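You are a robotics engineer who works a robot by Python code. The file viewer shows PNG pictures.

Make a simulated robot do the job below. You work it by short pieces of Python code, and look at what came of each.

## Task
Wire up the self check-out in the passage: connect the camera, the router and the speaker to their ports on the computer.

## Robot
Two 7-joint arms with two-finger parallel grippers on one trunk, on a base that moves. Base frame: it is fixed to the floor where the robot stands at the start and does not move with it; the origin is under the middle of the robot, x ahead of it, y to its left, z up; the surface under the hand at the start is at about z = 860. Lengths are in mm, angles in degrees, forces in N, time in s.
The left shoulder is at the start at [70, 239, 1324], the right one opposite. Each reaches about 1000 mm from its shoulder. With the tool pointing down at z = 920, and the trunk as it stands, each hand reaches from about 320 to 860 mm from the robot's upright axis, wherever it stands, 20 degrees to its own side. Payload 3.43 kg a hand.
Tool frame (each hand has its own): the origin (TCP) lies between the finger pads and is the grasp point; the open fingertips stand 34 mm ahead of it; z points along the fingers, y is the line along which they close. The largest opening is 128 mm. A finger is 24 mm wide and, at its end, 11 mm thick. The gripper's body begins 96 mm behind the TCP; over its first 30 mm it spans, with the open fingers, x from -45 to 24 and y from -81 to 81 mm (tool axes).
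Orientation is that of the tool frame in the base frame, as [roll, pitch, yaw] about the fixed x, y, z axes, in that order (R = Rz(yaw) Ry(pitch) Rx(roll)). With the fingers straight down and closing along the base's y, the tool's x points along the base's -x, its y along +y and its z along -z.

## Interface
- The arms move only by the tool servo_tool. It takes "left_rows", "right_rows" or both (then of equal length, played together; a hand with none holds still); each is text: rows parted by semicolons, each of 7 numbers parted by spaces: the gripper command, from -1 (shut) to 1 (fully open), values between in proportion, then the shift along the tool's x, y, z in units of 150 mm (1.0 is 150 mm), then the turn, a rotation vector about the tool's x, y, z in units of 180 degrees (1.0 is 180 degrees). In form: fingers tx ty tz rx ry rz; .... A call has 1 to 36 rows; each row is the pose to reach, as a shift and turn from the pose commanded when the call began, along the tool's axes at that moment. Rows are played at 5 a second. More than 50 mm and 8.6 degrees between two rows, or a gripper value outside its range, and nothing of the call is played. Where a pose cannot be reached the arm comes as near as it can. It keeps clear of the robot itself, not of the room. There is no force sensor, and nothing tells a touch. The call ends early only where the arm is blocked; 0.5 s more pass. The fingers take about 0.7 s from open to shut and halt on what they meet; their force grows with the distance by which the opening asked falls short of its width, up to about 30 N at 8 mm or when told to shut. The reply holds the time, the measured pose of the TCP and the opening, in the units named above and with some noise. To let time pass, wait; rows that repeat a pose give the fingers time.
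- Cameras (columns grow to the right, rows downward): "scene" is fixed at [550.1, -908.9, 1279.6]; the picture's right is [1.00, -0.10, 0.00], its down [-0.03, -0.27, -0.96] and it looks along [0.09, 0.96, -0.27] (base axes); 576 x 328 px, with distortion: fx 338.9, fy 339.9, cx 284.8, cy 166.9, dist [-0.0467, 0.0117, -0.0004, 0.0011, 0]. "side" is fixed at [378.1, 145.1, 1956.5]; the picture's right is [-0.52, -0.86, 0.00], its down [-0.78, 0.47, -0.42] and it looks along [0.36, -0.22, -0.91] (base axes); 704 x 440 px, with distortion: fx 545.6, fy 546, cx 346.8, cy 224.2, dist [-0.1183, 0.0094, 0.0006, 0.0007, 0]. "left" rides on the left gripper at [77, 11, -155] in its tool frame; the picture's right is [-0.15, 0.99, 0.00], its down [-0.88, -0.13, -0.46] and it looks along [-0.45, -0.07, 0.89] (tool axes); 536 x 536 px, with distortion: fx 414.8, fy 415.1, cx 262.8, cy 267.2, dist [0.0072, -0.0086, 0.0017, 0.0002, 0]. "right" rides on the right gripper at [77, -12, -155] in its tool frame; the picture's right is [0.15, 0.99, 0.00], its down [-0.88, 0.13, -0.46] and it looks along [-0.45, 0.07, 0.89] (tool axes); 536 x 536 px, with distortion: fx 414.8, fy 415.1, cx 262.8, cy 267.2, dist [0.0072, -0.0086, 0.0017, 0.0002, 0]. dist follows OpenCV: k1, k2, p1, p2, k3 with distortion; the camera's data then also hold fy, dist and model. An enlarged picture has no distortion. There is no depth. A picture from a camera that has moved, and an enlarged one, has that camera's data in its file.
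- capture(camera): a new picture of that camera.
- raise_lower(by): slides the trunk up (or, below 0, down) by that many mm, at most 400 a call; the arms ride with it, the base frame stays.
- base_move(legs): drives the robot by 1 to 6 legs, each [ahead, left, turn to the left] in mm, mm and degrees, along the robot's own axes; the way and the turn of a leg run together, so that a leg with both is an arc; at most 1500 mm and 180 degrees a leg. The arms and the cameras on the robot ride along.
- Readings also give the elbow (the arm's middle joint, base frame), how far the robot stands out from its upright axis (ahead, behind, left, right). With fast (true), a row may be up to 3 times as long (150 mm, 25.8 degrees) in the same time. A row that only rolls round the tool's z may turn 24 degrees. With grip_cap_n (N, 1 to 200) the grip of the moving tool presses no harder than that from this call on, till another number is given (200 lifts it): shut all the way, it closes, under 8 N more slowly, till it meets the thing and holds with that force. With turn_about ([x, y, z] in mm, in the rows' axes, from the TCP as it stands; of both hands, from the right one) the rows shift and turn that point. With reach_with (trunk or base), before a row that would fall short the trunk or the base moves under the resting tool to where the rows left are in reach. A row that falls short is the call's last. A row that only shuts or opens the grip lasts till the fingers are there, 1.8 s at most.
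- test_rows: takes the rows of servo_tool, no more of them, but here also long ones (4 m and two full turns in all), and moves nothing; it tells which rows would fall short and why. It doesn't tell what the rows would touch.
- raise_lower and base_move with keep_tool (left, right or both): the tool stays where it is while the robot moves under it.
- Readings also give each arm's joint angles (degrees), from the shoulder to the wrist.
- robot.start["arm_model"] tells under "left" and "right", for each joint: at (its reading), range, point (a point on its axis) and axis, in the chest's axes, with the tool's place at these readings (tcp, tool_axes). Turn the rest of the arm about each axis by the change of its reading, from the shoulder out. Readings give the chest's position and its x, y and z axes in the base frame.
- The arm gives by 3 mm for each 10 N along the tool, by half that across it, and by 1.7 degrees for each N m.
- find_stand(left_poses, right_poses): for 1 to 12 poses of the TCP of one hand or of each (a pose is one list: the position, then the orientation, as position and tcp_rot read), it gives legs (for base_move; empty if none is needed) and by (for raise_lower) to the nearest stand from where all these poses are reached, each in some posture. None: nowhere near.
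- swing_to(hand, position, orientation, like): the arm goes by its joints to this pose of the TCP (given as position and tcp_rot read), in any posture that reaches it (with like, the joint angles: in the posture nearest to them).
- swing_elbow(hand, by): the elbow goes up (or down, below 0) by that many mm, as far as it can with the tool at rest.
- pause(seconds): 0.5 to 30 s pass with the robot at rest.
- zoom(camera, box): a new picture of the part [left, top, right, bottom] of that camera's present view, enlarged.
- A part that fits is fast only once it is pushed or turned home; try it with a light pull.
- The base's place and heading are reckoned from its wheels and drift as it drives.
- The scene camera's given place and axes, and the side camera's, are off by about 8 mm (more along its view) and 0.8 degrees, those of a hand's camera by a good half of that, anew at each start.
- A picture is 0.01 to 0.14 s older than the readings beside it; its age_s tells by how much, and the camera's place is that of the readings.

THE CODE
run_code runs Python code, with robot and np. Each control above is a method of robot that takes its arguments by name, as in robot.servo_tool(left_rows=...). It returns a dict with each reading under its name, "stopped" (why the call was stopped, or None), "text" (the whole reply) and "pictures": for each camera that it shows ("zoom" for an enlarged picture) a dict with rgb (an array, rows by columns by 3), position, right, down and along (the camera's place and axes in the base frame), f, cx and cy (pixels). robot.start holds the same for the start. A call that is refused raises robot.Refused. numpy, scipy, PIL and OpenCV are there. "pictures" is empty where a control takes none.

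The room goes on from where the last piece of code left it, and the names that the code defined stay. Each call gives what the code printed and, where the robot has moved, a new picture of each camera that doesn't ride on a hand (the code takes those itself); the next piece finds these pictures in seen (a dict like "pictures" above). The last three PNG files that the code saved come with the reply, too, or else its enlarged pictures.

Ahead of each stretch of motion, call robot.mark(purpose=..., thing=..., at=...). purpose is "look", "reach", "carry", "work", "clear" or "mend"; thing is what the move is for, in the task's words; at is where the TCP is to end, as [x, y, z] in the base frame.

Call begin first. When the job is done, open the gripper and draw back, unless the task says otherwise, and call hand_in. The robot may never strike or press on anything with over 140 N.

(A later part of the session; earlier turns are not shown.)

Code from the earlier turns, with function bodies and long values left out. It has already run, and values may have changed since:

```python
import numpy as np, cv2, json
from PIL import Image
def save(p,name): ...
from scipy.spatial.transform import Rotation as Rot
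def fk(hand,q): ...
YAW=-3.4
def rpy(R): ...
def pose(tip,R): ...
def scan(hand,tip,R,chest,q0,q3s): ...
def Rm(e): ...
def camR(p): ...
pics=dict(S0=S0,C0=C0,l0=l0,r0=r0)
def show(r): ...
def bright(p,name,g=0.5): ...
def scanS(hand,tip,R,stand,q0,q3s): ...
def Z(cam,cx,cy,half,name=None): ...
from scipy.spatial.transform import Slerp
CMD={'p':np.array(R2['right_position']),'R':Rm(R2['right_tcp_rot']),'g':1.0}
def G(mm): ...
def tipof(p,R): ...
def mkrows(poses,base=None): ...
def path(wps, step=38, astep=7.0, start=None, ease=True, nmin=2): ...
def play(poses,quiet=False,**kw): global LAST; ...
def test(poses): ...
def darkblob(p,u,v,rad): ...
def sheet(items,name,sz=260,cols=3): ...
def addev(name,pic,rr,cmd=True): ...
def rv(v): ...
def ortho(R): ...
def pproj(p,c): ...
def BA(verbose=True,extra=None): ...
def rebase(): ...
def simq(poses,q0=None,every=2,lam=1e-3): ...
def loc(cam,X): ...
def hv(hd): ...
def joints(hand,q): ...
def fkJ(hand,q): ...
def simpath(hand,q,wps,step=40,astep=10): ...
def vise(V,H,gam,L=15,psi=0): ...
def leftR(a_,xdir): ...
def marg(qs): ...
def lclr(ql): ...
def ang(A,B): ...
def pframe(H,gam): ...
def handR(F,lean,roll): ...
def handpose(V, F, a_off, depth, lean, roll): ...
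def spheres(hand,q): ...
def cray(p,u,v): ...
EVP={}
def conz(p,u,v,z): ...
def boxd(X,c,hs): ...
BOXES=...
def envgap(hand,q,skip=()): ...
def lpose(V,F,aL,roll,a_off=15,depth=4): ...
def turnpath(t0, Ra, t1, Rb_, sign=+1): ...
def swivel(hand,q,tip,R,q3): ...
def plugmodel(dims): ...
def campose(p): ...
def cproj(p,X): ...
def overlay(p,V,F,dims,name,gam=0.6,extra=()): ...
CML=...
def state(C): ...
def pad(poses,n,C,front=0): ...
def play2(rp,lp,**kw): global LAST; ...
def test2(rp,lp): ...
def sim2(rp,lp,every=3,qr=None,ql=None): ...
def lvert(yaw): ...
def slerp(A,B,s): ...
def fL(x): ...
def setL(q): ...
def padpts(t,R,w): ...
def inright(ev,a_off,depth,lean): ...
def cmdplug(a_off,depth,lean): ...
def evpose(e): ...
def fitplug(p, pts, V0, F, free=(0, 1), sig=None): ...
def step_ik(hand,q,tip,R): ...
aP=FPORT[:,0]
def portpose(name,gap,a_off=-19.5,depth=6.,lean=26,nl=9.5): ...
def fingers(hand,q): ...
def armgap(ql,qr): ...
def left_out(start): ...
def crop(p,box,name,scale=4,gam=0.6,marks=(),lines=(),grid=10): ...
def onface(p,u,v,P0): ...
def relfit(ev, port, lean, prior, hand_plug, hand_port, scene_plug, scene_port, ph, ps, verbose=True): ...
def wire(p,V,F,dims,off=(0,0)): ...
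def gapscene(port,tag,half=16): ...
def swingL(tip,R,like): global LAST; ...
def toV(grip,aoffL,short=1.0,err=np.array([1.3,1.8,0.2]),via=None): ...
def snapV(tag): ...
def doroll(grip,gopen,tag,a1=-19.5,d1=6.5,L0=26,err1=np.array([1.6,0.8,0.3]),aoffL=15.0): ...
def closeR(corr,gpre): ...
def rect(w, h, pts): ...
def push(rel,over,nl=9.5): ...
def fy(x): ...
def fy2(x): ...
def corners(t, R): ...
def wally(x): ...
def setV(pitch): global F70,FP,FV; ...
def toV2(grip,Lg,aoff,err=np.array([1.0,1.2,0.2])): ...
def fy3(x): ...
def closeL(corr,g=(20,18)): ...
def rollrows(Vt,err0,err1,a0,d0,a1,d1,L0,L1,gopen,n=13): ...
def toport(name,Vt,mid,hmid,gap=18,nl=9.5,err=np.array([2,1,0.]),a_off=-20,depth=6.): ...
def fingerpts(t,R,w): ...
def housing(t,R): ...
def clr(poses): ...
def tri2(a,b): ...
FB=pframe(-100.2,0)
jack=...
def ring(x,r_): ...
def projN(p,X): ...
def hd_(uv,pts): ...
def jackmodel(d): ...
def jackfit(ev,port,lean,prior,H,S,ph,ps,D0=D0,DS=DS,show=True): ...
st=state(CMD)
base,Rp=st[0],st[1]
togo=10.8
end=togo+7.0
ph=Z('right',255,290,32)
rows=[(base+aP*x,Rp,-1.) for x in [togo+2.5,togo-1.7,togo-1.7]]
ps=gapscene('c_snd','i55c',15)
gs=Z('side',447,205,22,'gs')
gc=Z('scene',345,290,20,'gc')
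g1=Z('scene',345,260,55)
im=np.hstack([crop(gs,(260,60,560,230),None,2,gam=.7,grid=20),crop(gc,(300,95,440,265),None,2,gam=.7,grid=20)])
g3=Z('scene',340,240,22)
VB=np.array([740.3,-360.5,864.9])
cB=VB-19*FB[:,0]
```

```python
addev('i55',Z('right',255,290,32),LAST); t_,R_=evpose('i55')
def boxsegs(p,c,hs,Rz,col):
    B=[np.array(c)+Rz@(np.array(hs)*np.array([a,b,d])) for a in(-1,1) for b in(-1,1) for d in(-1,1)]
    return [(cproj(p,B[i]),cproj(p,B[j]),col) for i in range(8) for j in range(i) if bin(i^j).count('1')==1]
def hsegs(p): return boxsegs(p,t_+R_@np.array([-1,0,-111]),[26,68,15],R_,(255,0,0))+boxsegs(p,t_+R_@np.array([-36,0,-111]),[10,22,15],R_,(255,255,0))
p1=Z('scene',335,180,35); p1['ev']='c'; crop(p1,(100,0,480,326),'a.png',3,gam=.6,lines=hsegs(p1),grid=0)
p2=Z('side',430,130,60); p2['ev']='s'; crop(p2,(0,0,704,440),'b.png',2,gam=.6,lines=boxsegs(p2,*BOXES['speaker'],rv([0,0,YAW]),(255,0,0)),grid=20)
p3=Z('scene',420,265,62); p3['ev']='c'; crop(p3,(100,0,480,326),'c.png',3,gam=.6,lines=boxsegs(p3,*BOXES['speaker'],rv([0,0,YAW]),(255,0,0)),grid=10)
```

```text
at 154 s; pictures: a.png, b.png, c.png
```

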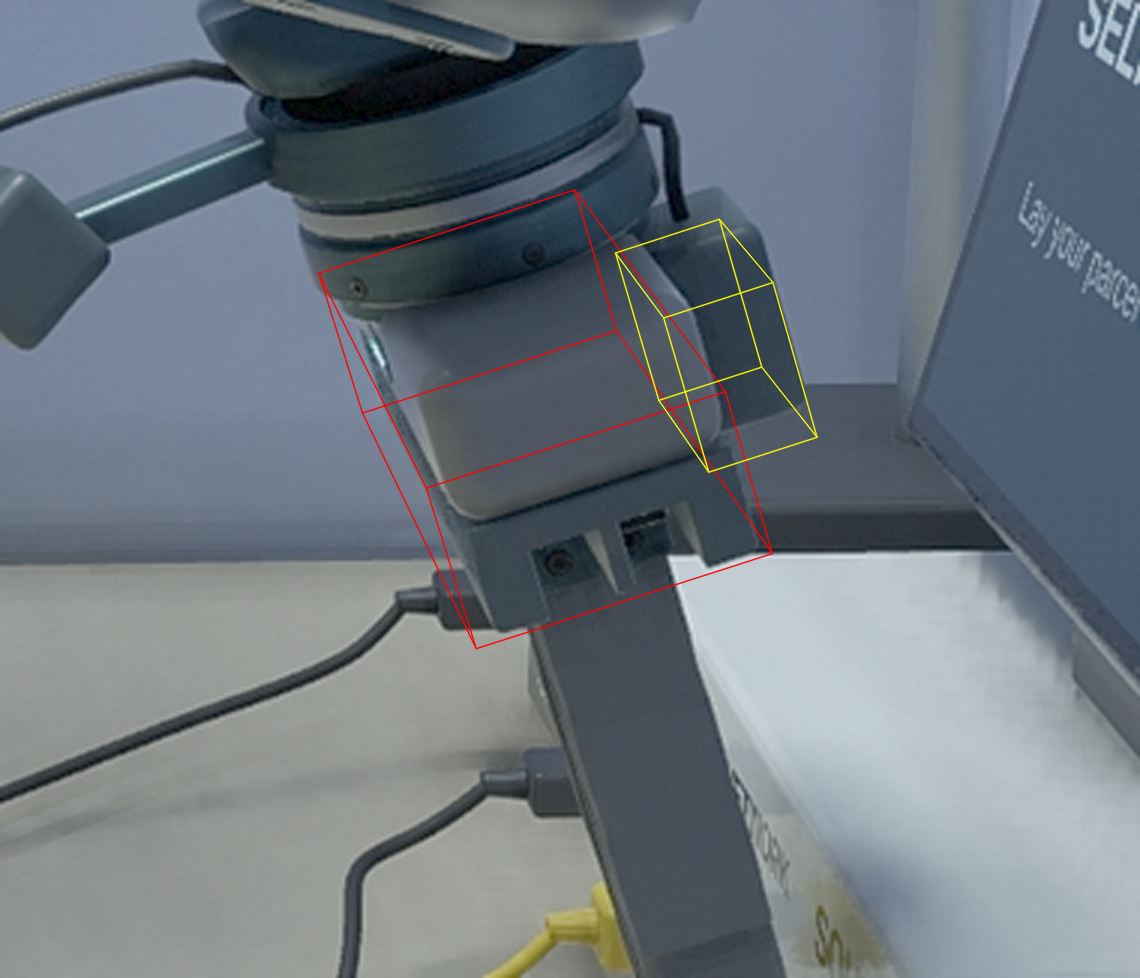

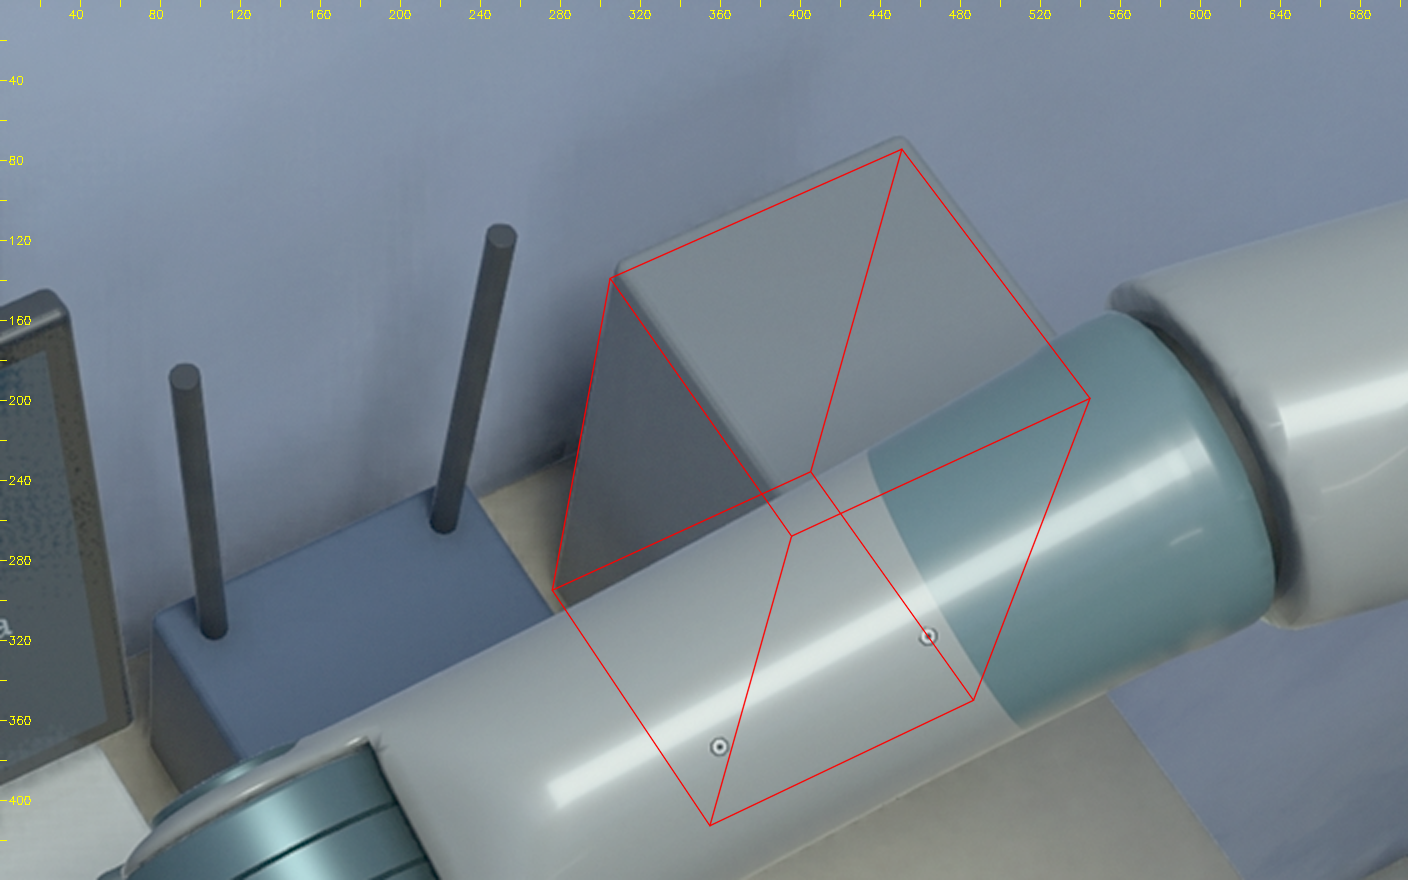

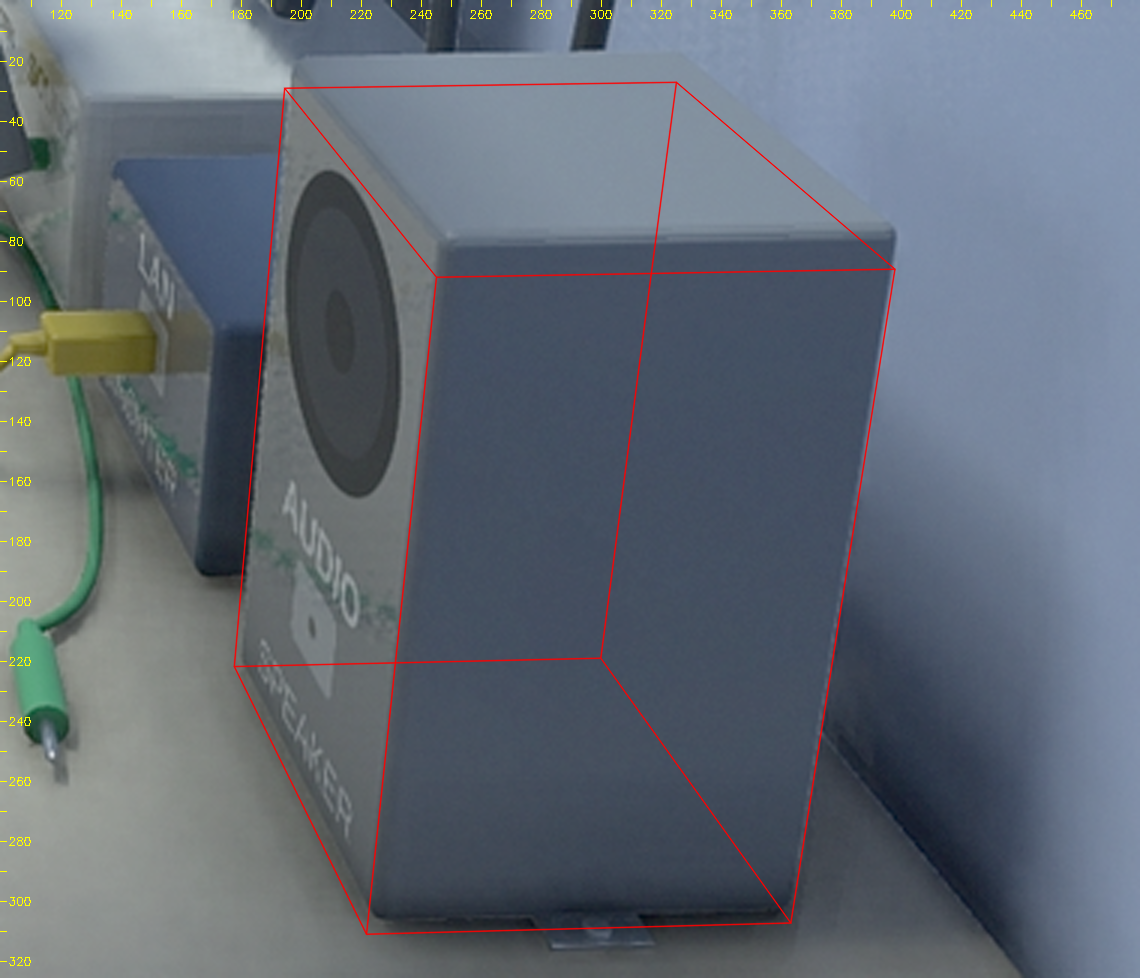

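```python
BOXES['speaker']=([848,-384,947],[50,50,88])
LB=22; dB=2.0; FBg=pframe(-88,0)
cB=VB-20*FB[:,0]
tB,RB_=handpose(cB,FBg,0,dB-.4,LB,0)
st=state(CMD); R0_=st[1]
out0=st[0]-36*R0_[:,2]-8*aP
hovB=tB+np.array([0,3,20.])
midB=(np.array([745,-225,952.]),Slerp([0,1],Rot.from_matrix([R0_,RB_]))(0.58).as_matrix(),G(28))
rpB=path([midB,(hovB+np.array([-1,20,22.]),RB_,G(28)),(hovB,RB_,G(28))],start=(out0,R0_,G(26)))
print(np.array([p_[0] for p_ in rpB]).round(),clr(rpB+[(tB,RB_,G(28))]))
qr,ql=sim2(rpB,pad([],len(rpB),CML),every=3)
tK,RK=portpose('speaker',12,-20,dB,LB,13.75)
rp2=path([(tB+np.array([-8,5,30.]),Slerp([0,1],Rot.from_matrix([RB_,RK]))(0.08).as_matrix(),-1.),(np.array([728,-358,903.]),Slerp([0,1],Rot.from_matrix([RB_,RK]))(0.6).as_matrix(),-1.),(tK,RK,-1.)],start=(tB,RB_,-1.))
print(np.array([p_[0] for p_ in rp2]).round(),clr(rp2+[(tK+28*aP,RK,-1.)])); sim2(rp2+[(tK+28*aP,RK,-1.)],pad([],len(rp2)+1,CML),every=2,qr=qr)
test([(out0,R0_,G(26))]+rpB+[(tB,RB_,G(28))]+rp2+[(tK+32*aP,RK,-1.)])
```

```text
[[ 767. -117.  940.]
 [ 763. -132.  945.]
 [ 758. -148.  948.]
 [ 753. -165.  950.]
 [ 750. -182.  951.]
 [ 747. -200.  952.]
 [ 745. -217.  952.]
 [ 745. -235.  951.]
 [ 744. -252.  947.]
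 [ 743. -269.  938.]
 [ 743. -288.  926.]
 [ 743. -308.  912.]
 [ 743. -327.  896.]
 [ 744. -338.  883.]] [(33, 'comp'), (34, 'comp'), (36, 'comp'), (37, 'comp'), (41, 'router'), (38, 'router'), (37, 'router'), (36, 'router'), (33, 'router'), (32, 'router'), (32, 'router'), (30, 'router'), (28, 'speaker'), (19, 'speaker'), (16, 'speaker')]
0 R [  78   47  -94  112 -121   84  -83] (95, 'screen') L [ 146    4 -116  113  -37   61   76] (31, 'wall') gap 158 dq 6.0 1.0 err 0.0 0.1
3 R [  77   49  -92  114 -120   92  -64] (89, 'screen') L [ 146    4 -116  113  -37   61   76] (31, 'wall') gap 157 dq 6.0 0.0 err 0.0 0.1
6 R [  76   52  -90  114 -117   98  -46] (73, 'screen') L [ 146    4 -116  113  -37   61   76] (31, 'wall') gap 178 dq 5.0 0.0 err 0.0 0.1
9 R [  74   55  -89  110 -114  100  -32] (67, 'screen') L [ 146    4 -116  113  -37   61   76] (31, 'wall') gap 220 dq 5.0 0.0 err 0.0 0.1
12 R [  69   58  -89  104 -114   97  -23] (17, 'speaker') L [ 146    4 -116  113  -37   61   76] (31, 'wall') gap 244 dq 2.0 0.0 err 0.0 0.1
13 R [  68   59  -89  103 -115   95  -24] (6, 'speaker') L [ 146    4 -116  113  -37   61   76] (31, 'wall') gap 245 dq 2.0 0.0 err 0.0 0.1
min [np.float64(154.89180130728036), (6, 'speaker'), (31, 'wall')]
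[[ 739. -337.  884.]
 [ 735. -336.  895.]
 [ 733. -338.  898.]
 [ 731. -341.  900.]
 [ 730. -344.  901.]
 [ 729. -349.  902.]
 [ 728. -353.  903.]
 [ 728. -357.  903.]
 [ 729. -361.  903.]
 [ 732. -365.  903.]
 [ 738. -369.  903.]
 [ 744. -373.  903.]
 [ 750. -377.  903.]
 [ 753. -379.  903.]] [(24, 'speaker'), (32, 'speaker'), (39, 'speaker'), (45, 'speaker'), (50, 'speaker'), (54, 'speaker'), (55, 'speaker'), (55, 'speaker'), (54, 'speaker'), (52, 'speaker'), (47, 'speaker'), (42, 'speaker'), (37, 'speaker'), (34, 'speaker'), (6, 'speaker')]
0 R [  68   60  -90  105 -116   95  -25] (13, 'speaker') L [ 146    4 -116  113  -37   61   76] (31, 'wall') gap 245 dq 2.0 1.0 err 0.2 0.1
2 R [  69   62  -91  112 -119   94  -34] (29, 'speaker') L [ 146    4 -116  113  -37   61   76] (31, 'wall') gap 247 dq 5.0 0.0 err 0.0 0.1
4 R [  69   66  -93  116 -123   90  -45] (39, 'speaker') L [ 146    4 -116  113  -37   61   76] (31, 'wall') gap 251 dq 5.0 0.0 err 0.0 0.1
6 R [  70   70  -94  120 -128   85  -56] (49, 'speaker') L [ 146    4 -116  113  -37   61   76] (31, 'wall') gap 254 dq 6.0 0.0 err 0.0 0.1
8 R [  70   74  -96  122 -131   79  -69] (57, 'speaker') L [ 146    4 -116  113  -37   61   76] (31, 'wall') gap 258 dq 7.0 0.0 err 0.0 0.1
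10 R [  70   77  -97  122 -132   71  -84] (59, 'speaker') L [ 146    4 -116  113  -37   61   76] (31, 'wall') gap 261 dq 8.0 0.0 err 0.0 0.1
12 R [  70   80  -98  120 -131   63 -100] (56, 'speaker') L [ 146    4 -116  113  -37   61   76] (31, 'wall') gap 264 dq 7.0 0.0 err 0.0 0.1
14 R [  71   79  -97  114 -127   60 -107] (27, 'speaker') L [ 146    4 -116  113  -37   61   76] (31, 'wall') gap 263 dq 5.0 0.0 err 0.0 0.1
min [np.float64(245.38121516999541), (13, 'speaker'), (31, 'wall')]
31 every row is in reach
at 154 s; pictures: scene, side
```

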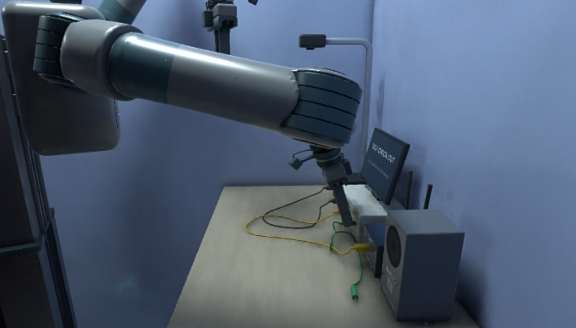

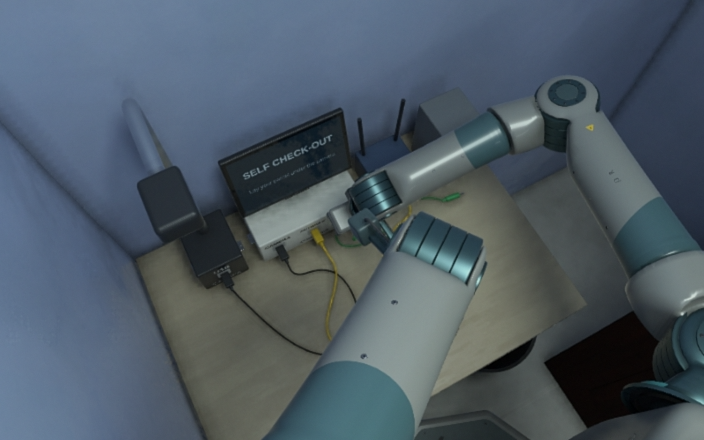

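```python
st=state(CMD); R0_=st[1]
out0=st[0]-36*R0_[:,2]-8*aP
robot.mark(purpose="clear",thing="green plug in the computer's SOUND port",at=[float(v) for v in out0-34*R0_[:,2]])
r=play([(st[0],R0_,G(26))]+path([(out0,R0_,G(26))],start=(st[0],R0_,G(26))))
if not r['stopped']:
    robot.mark(purpose="reach",thing="green audio plug for the speaker",at=[float(v) for v in tB-34*RB_[:,2]])
    hovB=tB+np.array([-1.5,3,20.])
    r=play(path([midB,(hovB+np.array([-1,20,22.]),RB_,G(28)),(hovB,RB_,G(28))]))
    ph=Z('right',255,250,70); ph['ev']='i56'; addev('i56',ph,LAST); evpose('i56'); pics['i56d']=ph
    ps=Z('scene',*loc('scene',tB+np.array([0,0,10])),18); ps['ev']='c'; pics['i56c']=ps
    t_,R_=EVP['i56']; tp=tipof(t_,R_); print('tip',tp,'wanted',hovB,'grasp',tB)
    mk=[tp+R_@np.array([x,y,0]) for x in (-12,12) for y in (-14,14)]; print([cproj(ps,X) for X in mk], 'pin tip',cproj(ph,VB+13.75*FB[:,0]))
    jack(ph,VB,FB,'a.png'); jack(ps,VB,FB,'b.png',extra=mk)
```

```text
t 155.6 rows 4 stopped None tip [ 772.65 -106.95  935.38] err [ 2.34  0.96 -1.46] [ 0.09 -0.11 -0.12] w 25.6
   q [77.7, 46.4, -93.8, 111.7, -121.2, 82.2, -85.8] elbow [639.7, -435.2, 1254.2] chest [97.0, -85.6, 1322.0]
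t 159.0 rows 14 stopped None tip [ 742.3  -338.18  882.35] err [ 0.1  -0.41 -0.92] [ 0.09  0.19 -0.17] w 26.8
   q [67.6, 59.5, -88.9, 104.4, -114.5, 95.5, -22.6] elbow [585.3, -525.2, 1230.8] chest [97.8, -85.5, 1321.5]
tip [ 742.19 -338.35  882.22] wanted [ 742.34 -337.82  883.3 ] grasp [ 743.84 -340.82  863.3 ]
[array([231.26, 135.37]), array([353.08, 125.82]), array([199.49, 110.87]), array([317.28, 101.77])] pin tip [238.1  299.33]
at 159 s; pictures: scene, side, a.png, b.png
```

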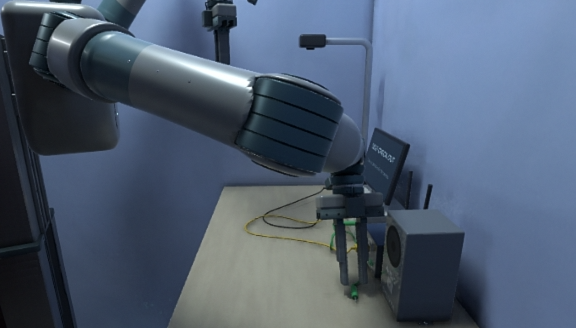

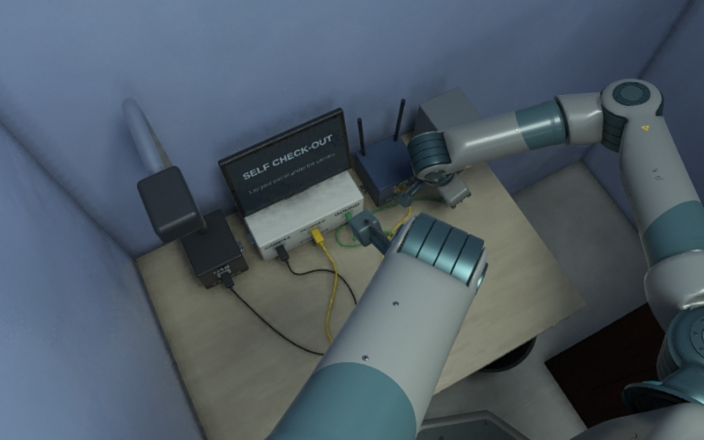

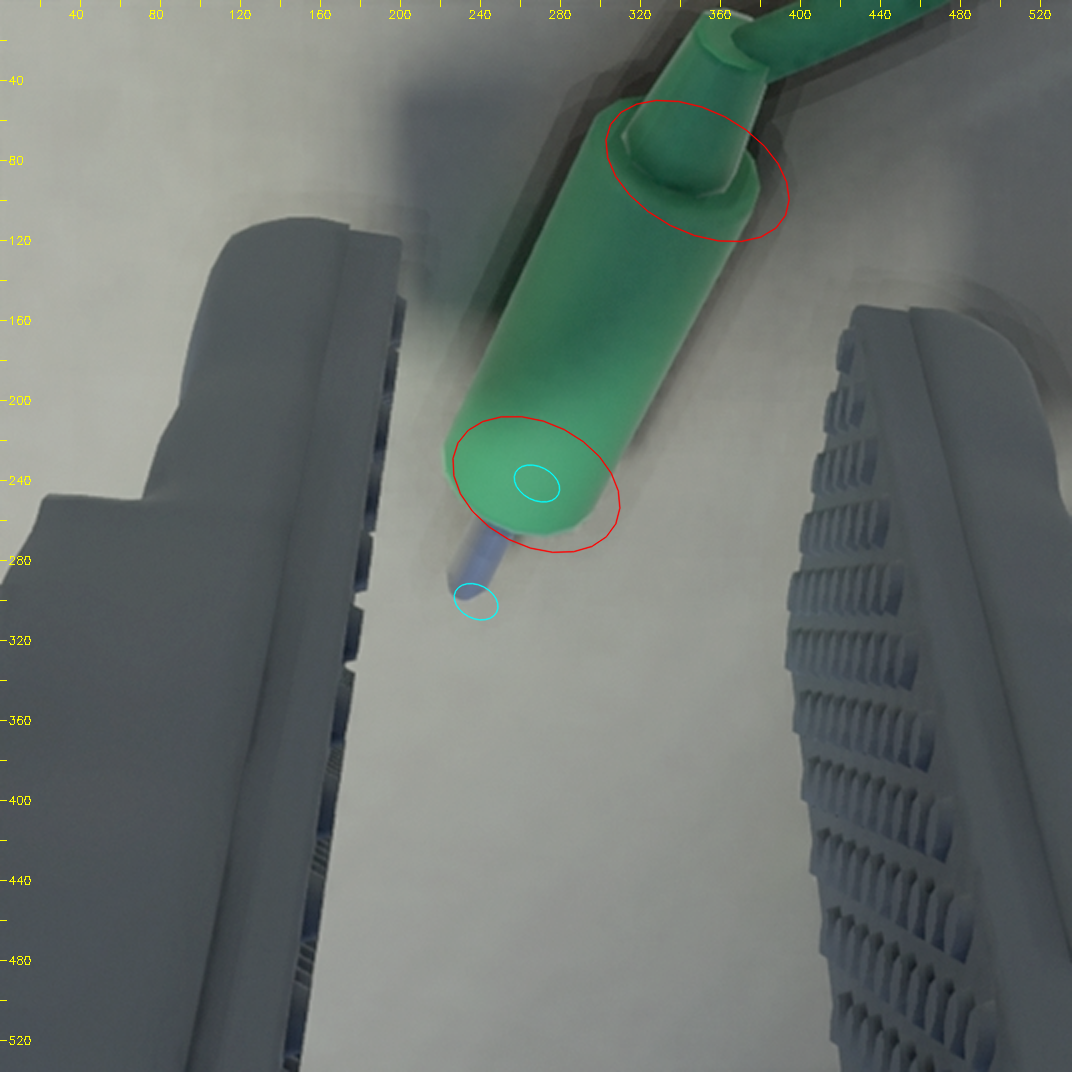

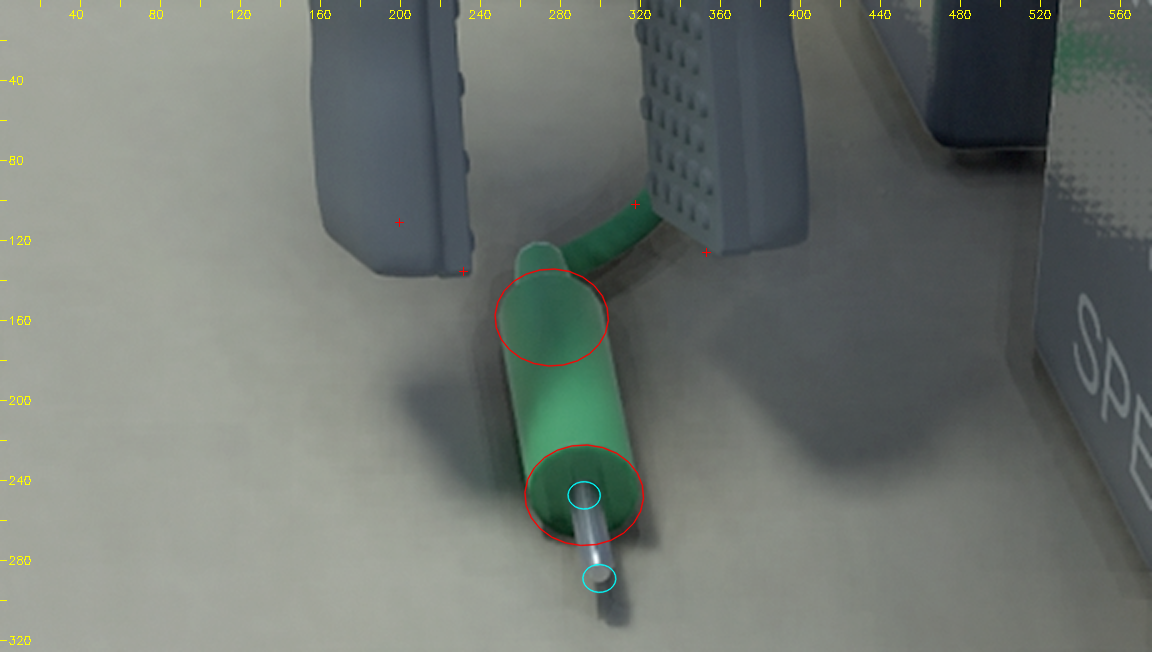

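```python
st=state(CMD); corr=np.array([0.3,-0.8,-19.2])
tg=st[0]+corr
robot.mark(purpose="reach",thing="green audio plug for the speaker",at=[float(v) for v in tg-34*RB_[:,2]])
r=play([(st[0]+corr*np.array([a,a,b]),RB_,G(28)) for a,b in [(.6,.27),(1,.67),(1,.92),(1,1)]])
ph=Z('right',255,270,50); ph['ev']='i57'; addev('i57',ph,LAST); evpose('i57'); pics['i57d']=ph
ps=Z('scene',*loc('scene',tB+np.array([0,0,4])),15); ps['ev']='c'; pics['i57c']=ps
t_,R_=EVP['i57']; tp=tipof(t_,R_); print('tip',tp,'wanted',tB)
mk=[tB+RB_@np.array([x,y,0]) for x in (-12,12) for y in (-14,14)]; print([cproj(ps,X) for X in mk])
jack(ph,VB,FB,'a.png'); jack(ps,VB,FB,'b.png',extra=mk)
```

```text
t 160.1 rows 4 stopped None tip [ 743.1  -337.88  864.15] err [0.6  0.69 0.08] [ 0.09  0.19 -0.17] w 26.7
   q [66.1, 58.8, -89.3, 102.8, -115.7, 93.8, -22.8] elbow [589.0, -522.1, 1224.2] chest [97.7, -85.6, 1321.5]
tip [ 743.58 -338.38  864.59] wanted [ 743.84 -340.82  863.3 ]
[array([233.27, 205.37]), array([378.44, 193.  ]), array([194.85, 173.  ]), array([335.25, 161.22])]
at 160 s; pictures: scene, side, a.png, b.png
```

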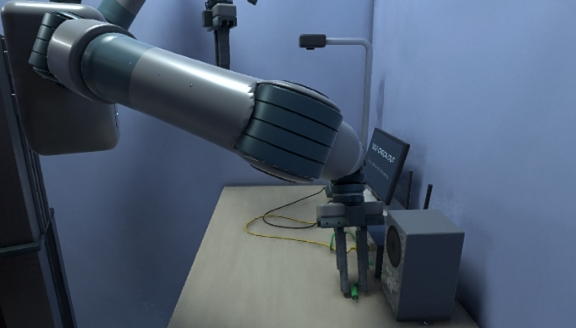

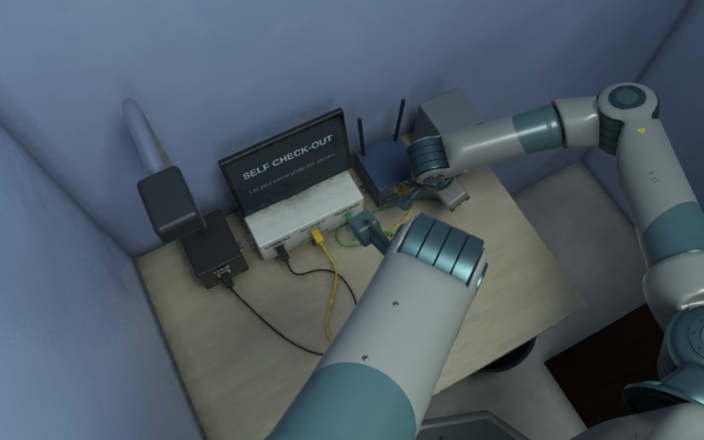

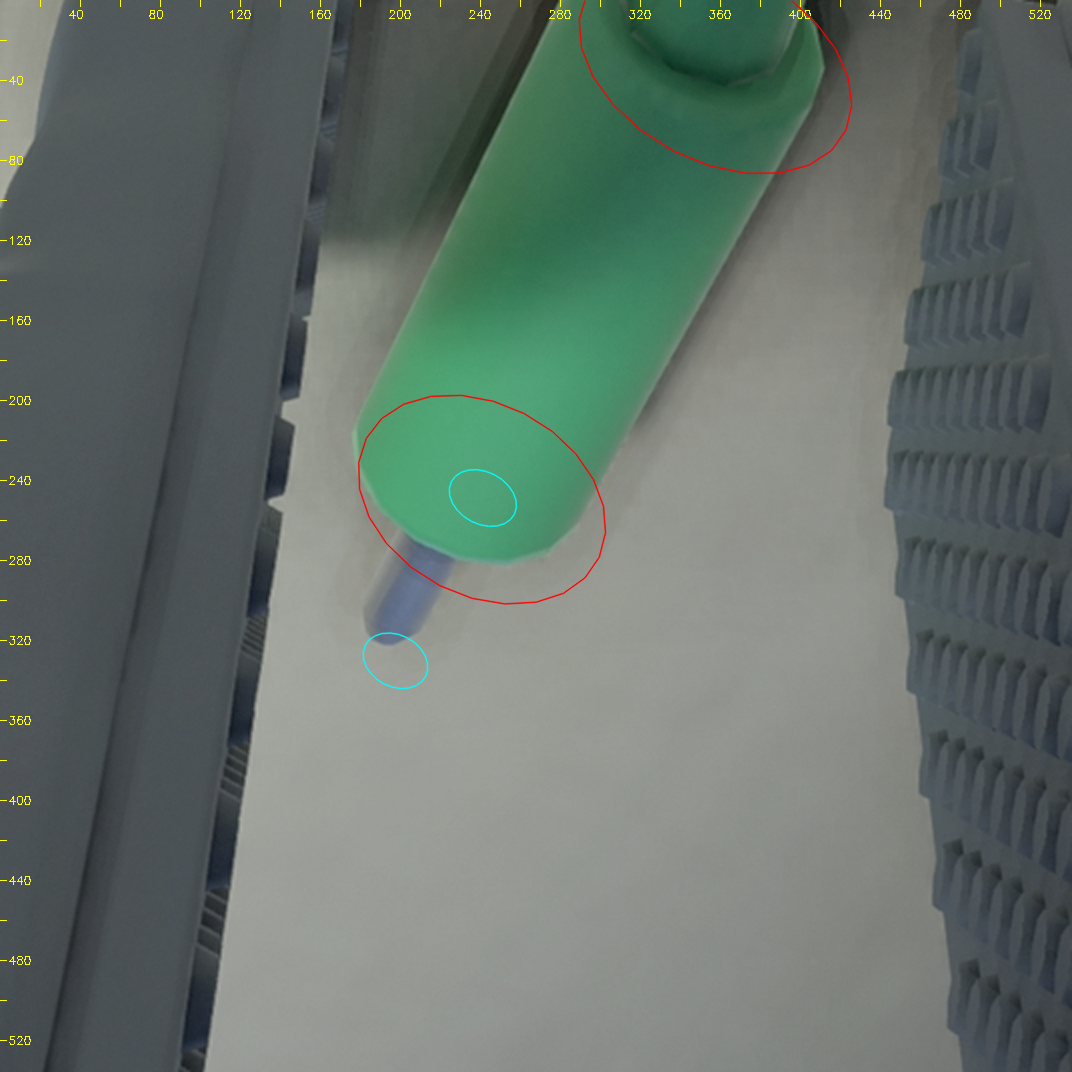

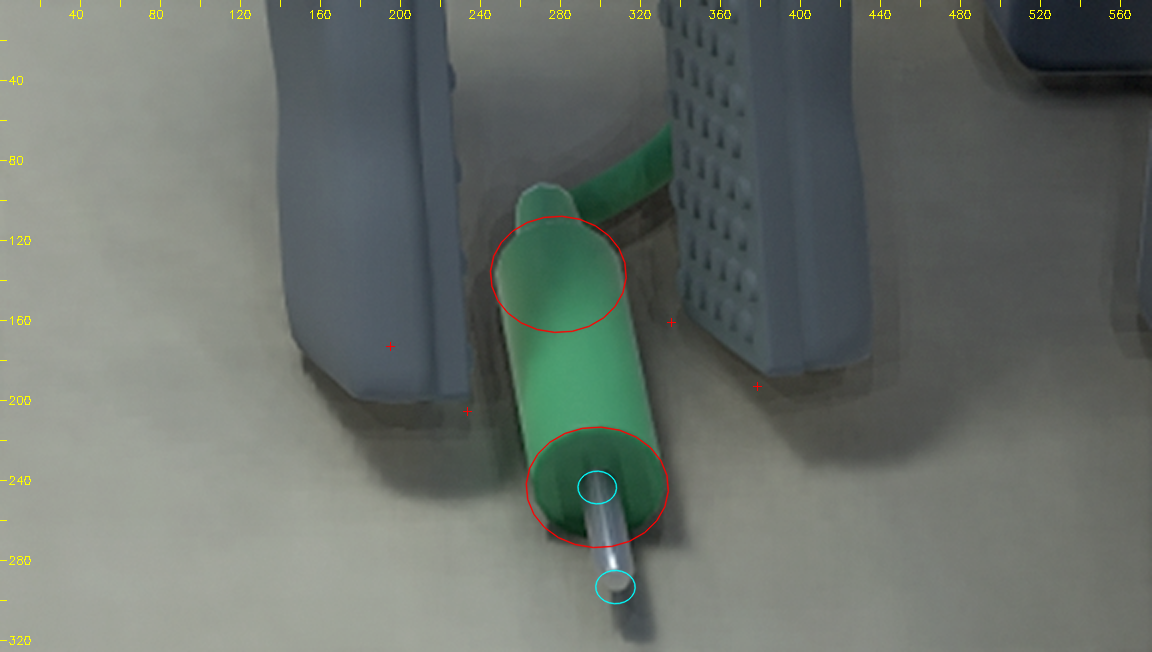

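```python
st=state(CMD); tg=st[0]+np.array([-.5,0.5,-1.3])
robot.mark(purpose="reach",thing="green audio plug for the speaker",at=[float(v) for v in tg-34*RB_[:,2]])
r=play([(tg,RB_,G(23)),(tg,RB_,-1.)])
ph=Z('right',255,270,50); ph['ev']='i58'; addev('i58',ph,LAST); evpose('i58'); pics['i58d']=ph
ps=Z('scene',*loc('scene',tB+np.array([0,0,4])),15); ps['ev']='c'; pics['i58c']=ps
t_,R_=EVP['i58']; tp=tipof(t_,R_); print('tip',tp,'wanted',tB)
VBg=cB+20*FBg[:,0]
jack(ph,VBg,FBg,'a.png'); jack(ps,VBg,FBg,'b.png')
```

```text
t 160.8 rows 2 stopped None tip [ 743.   -337.13  864.28] err [1.   0.99 1.48] [-0.01  0.19 -0.17] w 10.7
   q [66.1, 58.7, -89.3, 102.6, -115.7, 93.8, -22.8] elbow [589.9, -519.4, 1220.9] chest [97.0, -86.6, 1322.9]
tip [ 743.09 -337.27  864.3 ] wanted [ 743.84 -340.82  863.3 ]
at 161 s; pictures: scene, side, a.png, b.png
```

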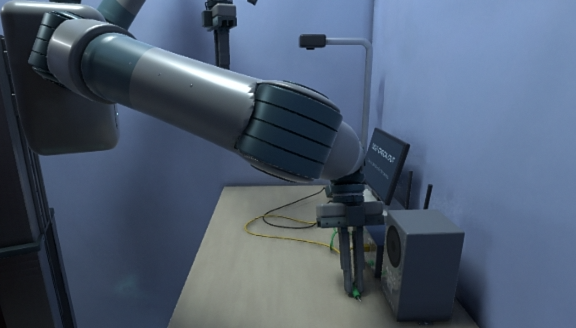

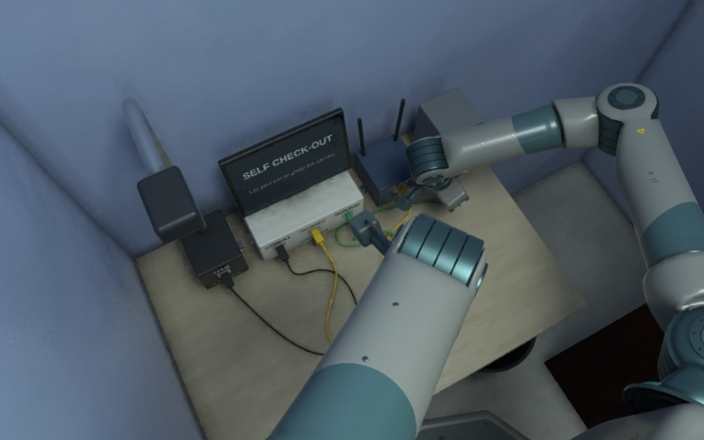

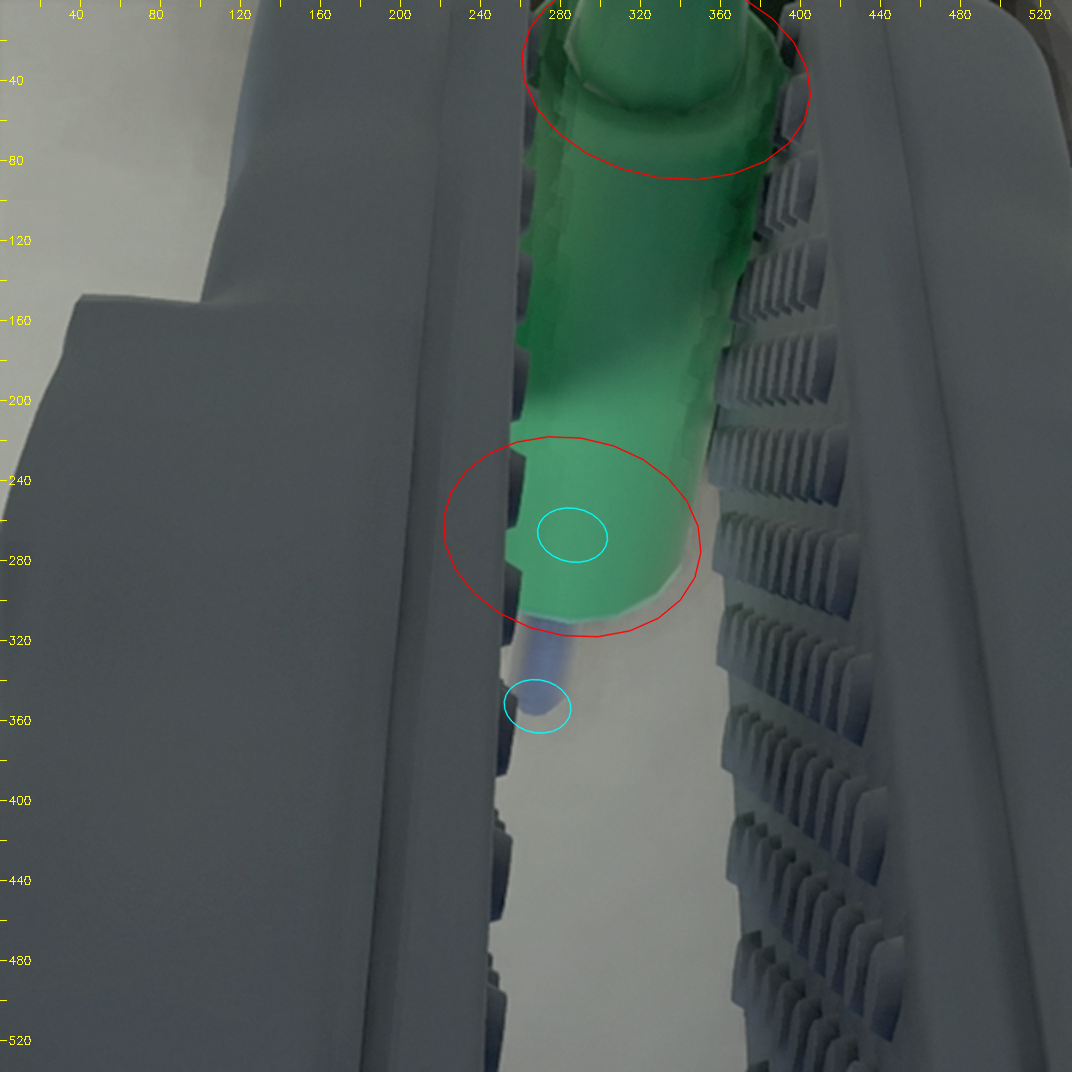

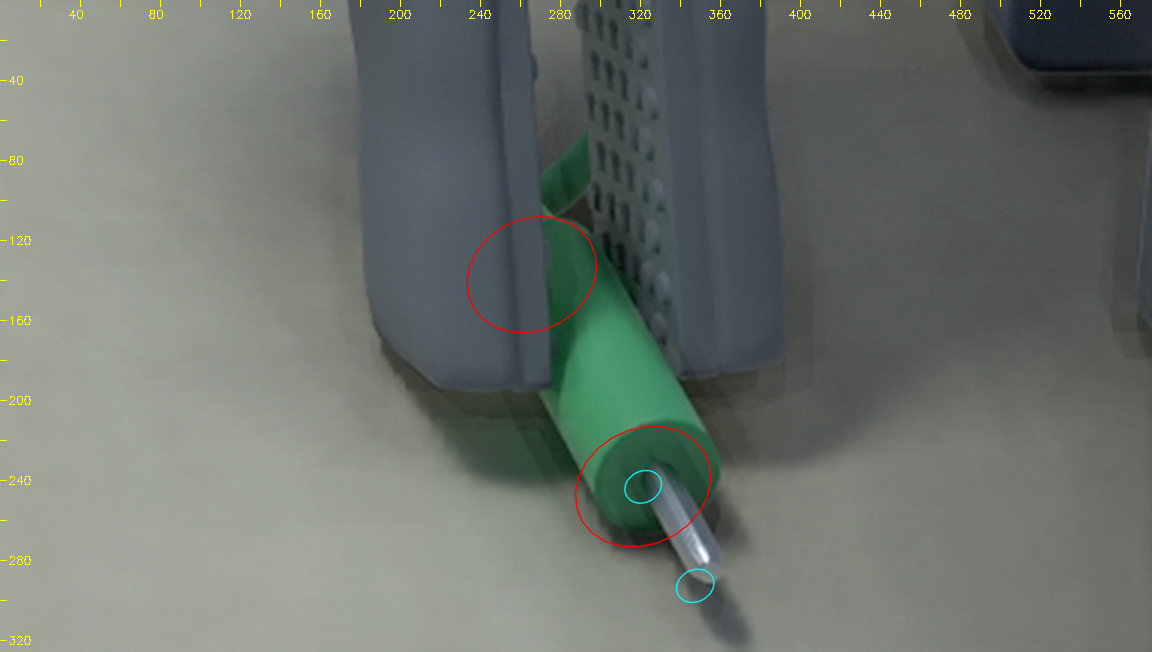

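```python
st=state(CMD)
tK,RK=portpose('speaker',11,-21,0.6,LB,13.75); tK=tK-np.array([1.2,0.8,0.3])
sl_=Slerp([0,1],Rot.from_matrix([RB_,RK]))
rp2=path([(st[0]+np.array([-6,4,28.]),sl_(0.08).as_matrix(),-1.),(np.array([731,-359,903.]),sl_(0.6).as_matrix(),-1.),(tK,RK,-1.)])
print(np.array([p_[0] for p_ in rp2]).round(),clr(rp2))
robot.mark(purpose="carry",thing="green audio plug to the speaker's AUDIO port",at=[float(v) for v in tK-34*RK[:,2]])
r=play(rp2)
ph=Z('right',255,290,32); ph['ev']='i59'; addev('i59',ph,LAST); evpose('i59'); pics['i59d']=ph
ps=gapscene('speaker','i59c',18)
crop(ph,(180,80,440,480),'a.png',3,gam=0.6); crop(ps,(170,80,400,250),'b.png',5,gam=.6)
```

```text
[[ 738. -335.  882.]
 [ 735. -334.  893.]
 [ 734. -336.  896.]
 [ 733. -340.  899.]
 [ 732. -344.  901.]
 [ 731. -349.  902.]
 [ 731. -354.  903.]
 [ 731. -358.  903.]
 [ 732. -362.  903.]
 [ 735. -366.  903.]
 [ 739. -370.  904.]
 [ 744. -374.  904.]
 [ 749. -378.  904.]
 [ 752. -379.  904.]] [(26, 'speaker'), (34, 'speaker'), (40, 'speaker'), (45, 'speaker'), (49, 'speaker'), (52, 'speaker'), (52, 'speaker'), (52, 'speaker'), (52, 'speaker'), (49, 'speaker'), (46, 'speaker'), (41, 'speaker'), (37, 'speaker'), (35, 'speaker')]
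t 164.2 rows 14 stopped None tip [ 752.13 -377.88  903.62] err [ 0.39  1.53 -0.08] [ 0.08 -0.2  -0.11] w 10.7
   q [69.0, 81.4, -95.8, 120.6, -130.5, 62.2, -102.6] elbow [483.1, -639.6, 1285.3] chest [97.4, -87.1, 1323.4]
at 164 s; pictures: scene, side, a.png, b.png
```

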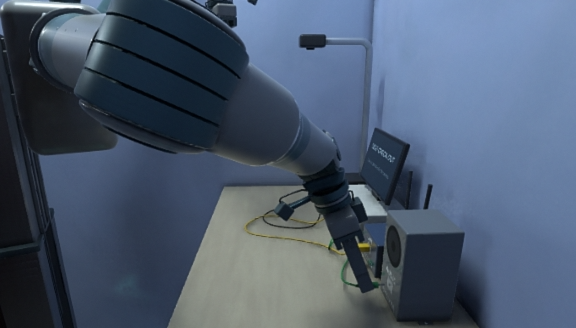

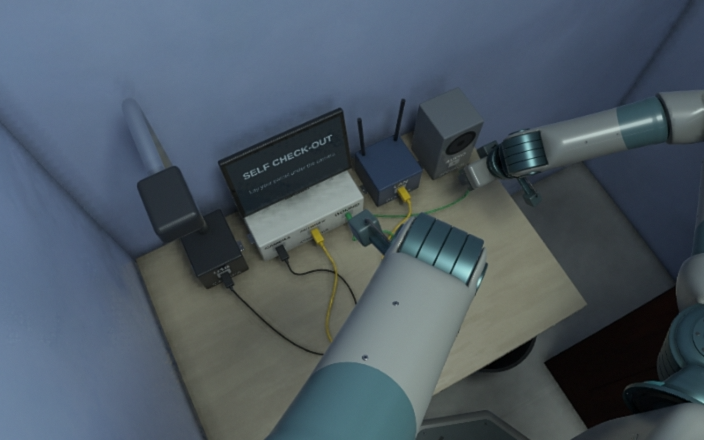

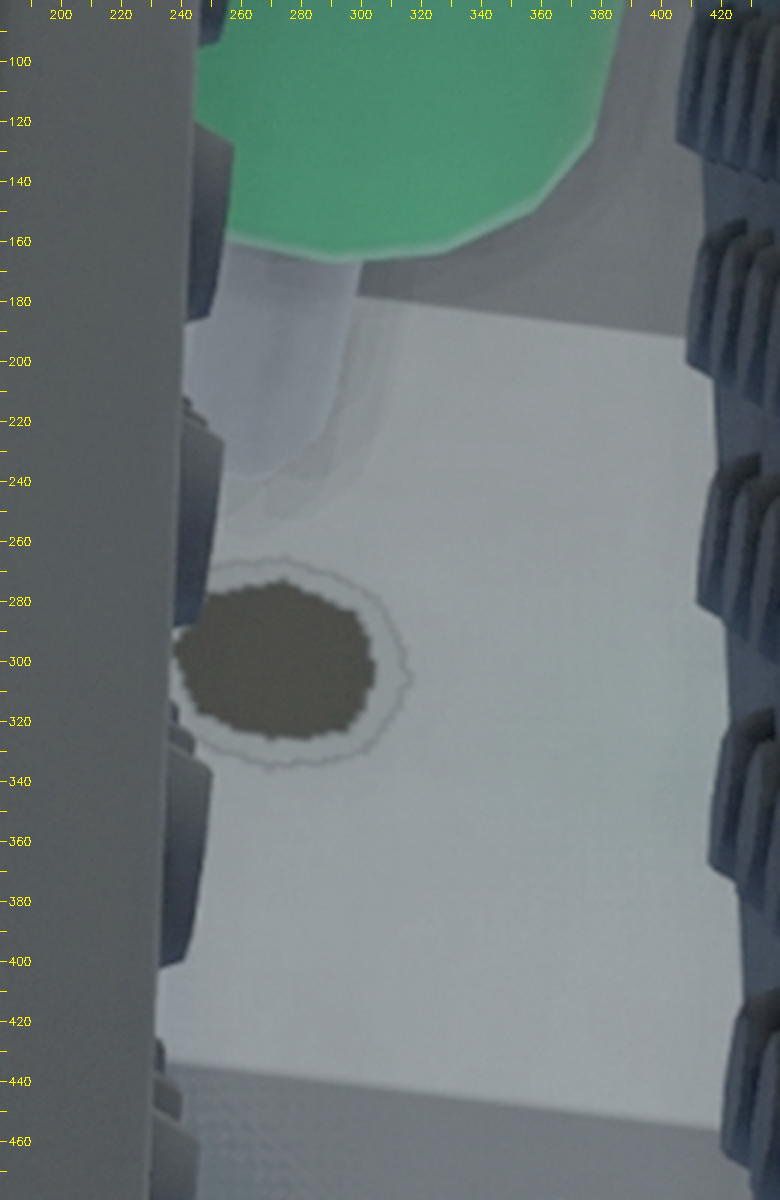

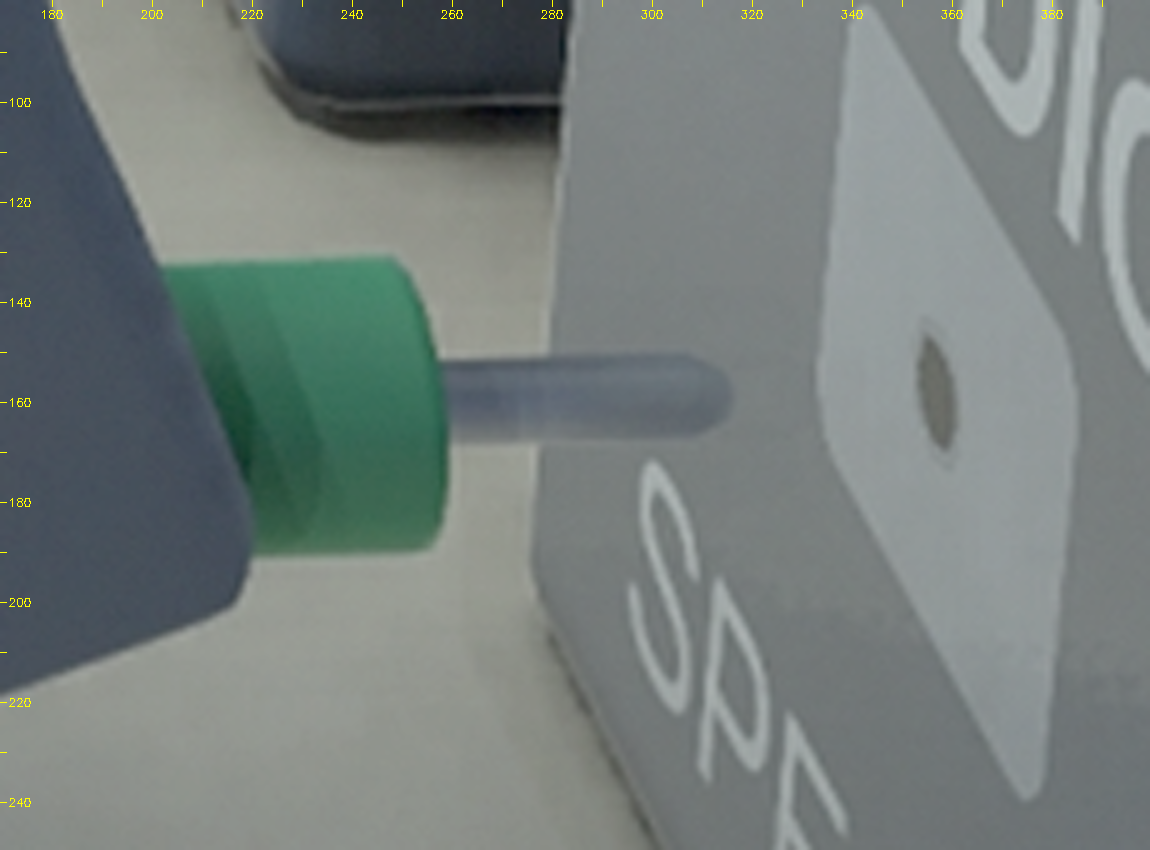

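```python
H=dict(pin=[(300,169),(294,198),(287.5,223),(262,238.5),(277,232.5)],body=[(292,167),(328,163.5),(358,149.5),(378,126),(386,90)],
       hole=[(305,303),(298.5,284),(274,273.5),(250,278),(238,296),(246,317),(272,326),(295,323)],rim=[(316.5,305),(304,279),(274,266),(272,335.5),(302,329.5),(252,331)])
S=dict(pin=[(265,151.6),(300,150.3),(265,168.3),(302,167),(316.4,159)],body=[(208,132.6),(243,131),(225,191),(250,190),(259.3,165)],hole=[(355.3,146.5),(358.5,169.5),(353,156),(361.2,160)])
fit=jackfit('i59','speaker',LB,[-21,0,-0.6],H,S,ph,ps,D0=np.array([6,13.73,2.28,14.1,11.1]),DS=np.array([.1,.2,.2,1,1]))
print(fit['grip'])
```

```text
x [ 2.37  0.15  0.08 -0.43 -0.45  2.15 -1.45  5.65  0.68 -0.11] dims [ 5.97 13.7   2.34 14.1  11.1 ] 
res [-0.17 -0.02  0.61 -0.16 -0.73  0.31  0.31  0.45  0.67 -0.29 -0.44  0.54 -0.04  0.16  0.3   0.37 -1.07  0.22  0.33 -0.1  -0.33 -0.43  0.22  0.06 -0.53 -0.26
 -0.25 -0.4   0.1  -0.95 -0.16 -0.09 -0.38 -0.44  0.29 -0.47  0.22  1.02]
port - face [23.42  1.85 -1.45]  port - pin tip [ 9.72  1.9  -1.61] axis [57.3  -0.21  0.64]
[-23.37  -0.15  -0.68]
at 164 s; pictures: a.png, b.png
```

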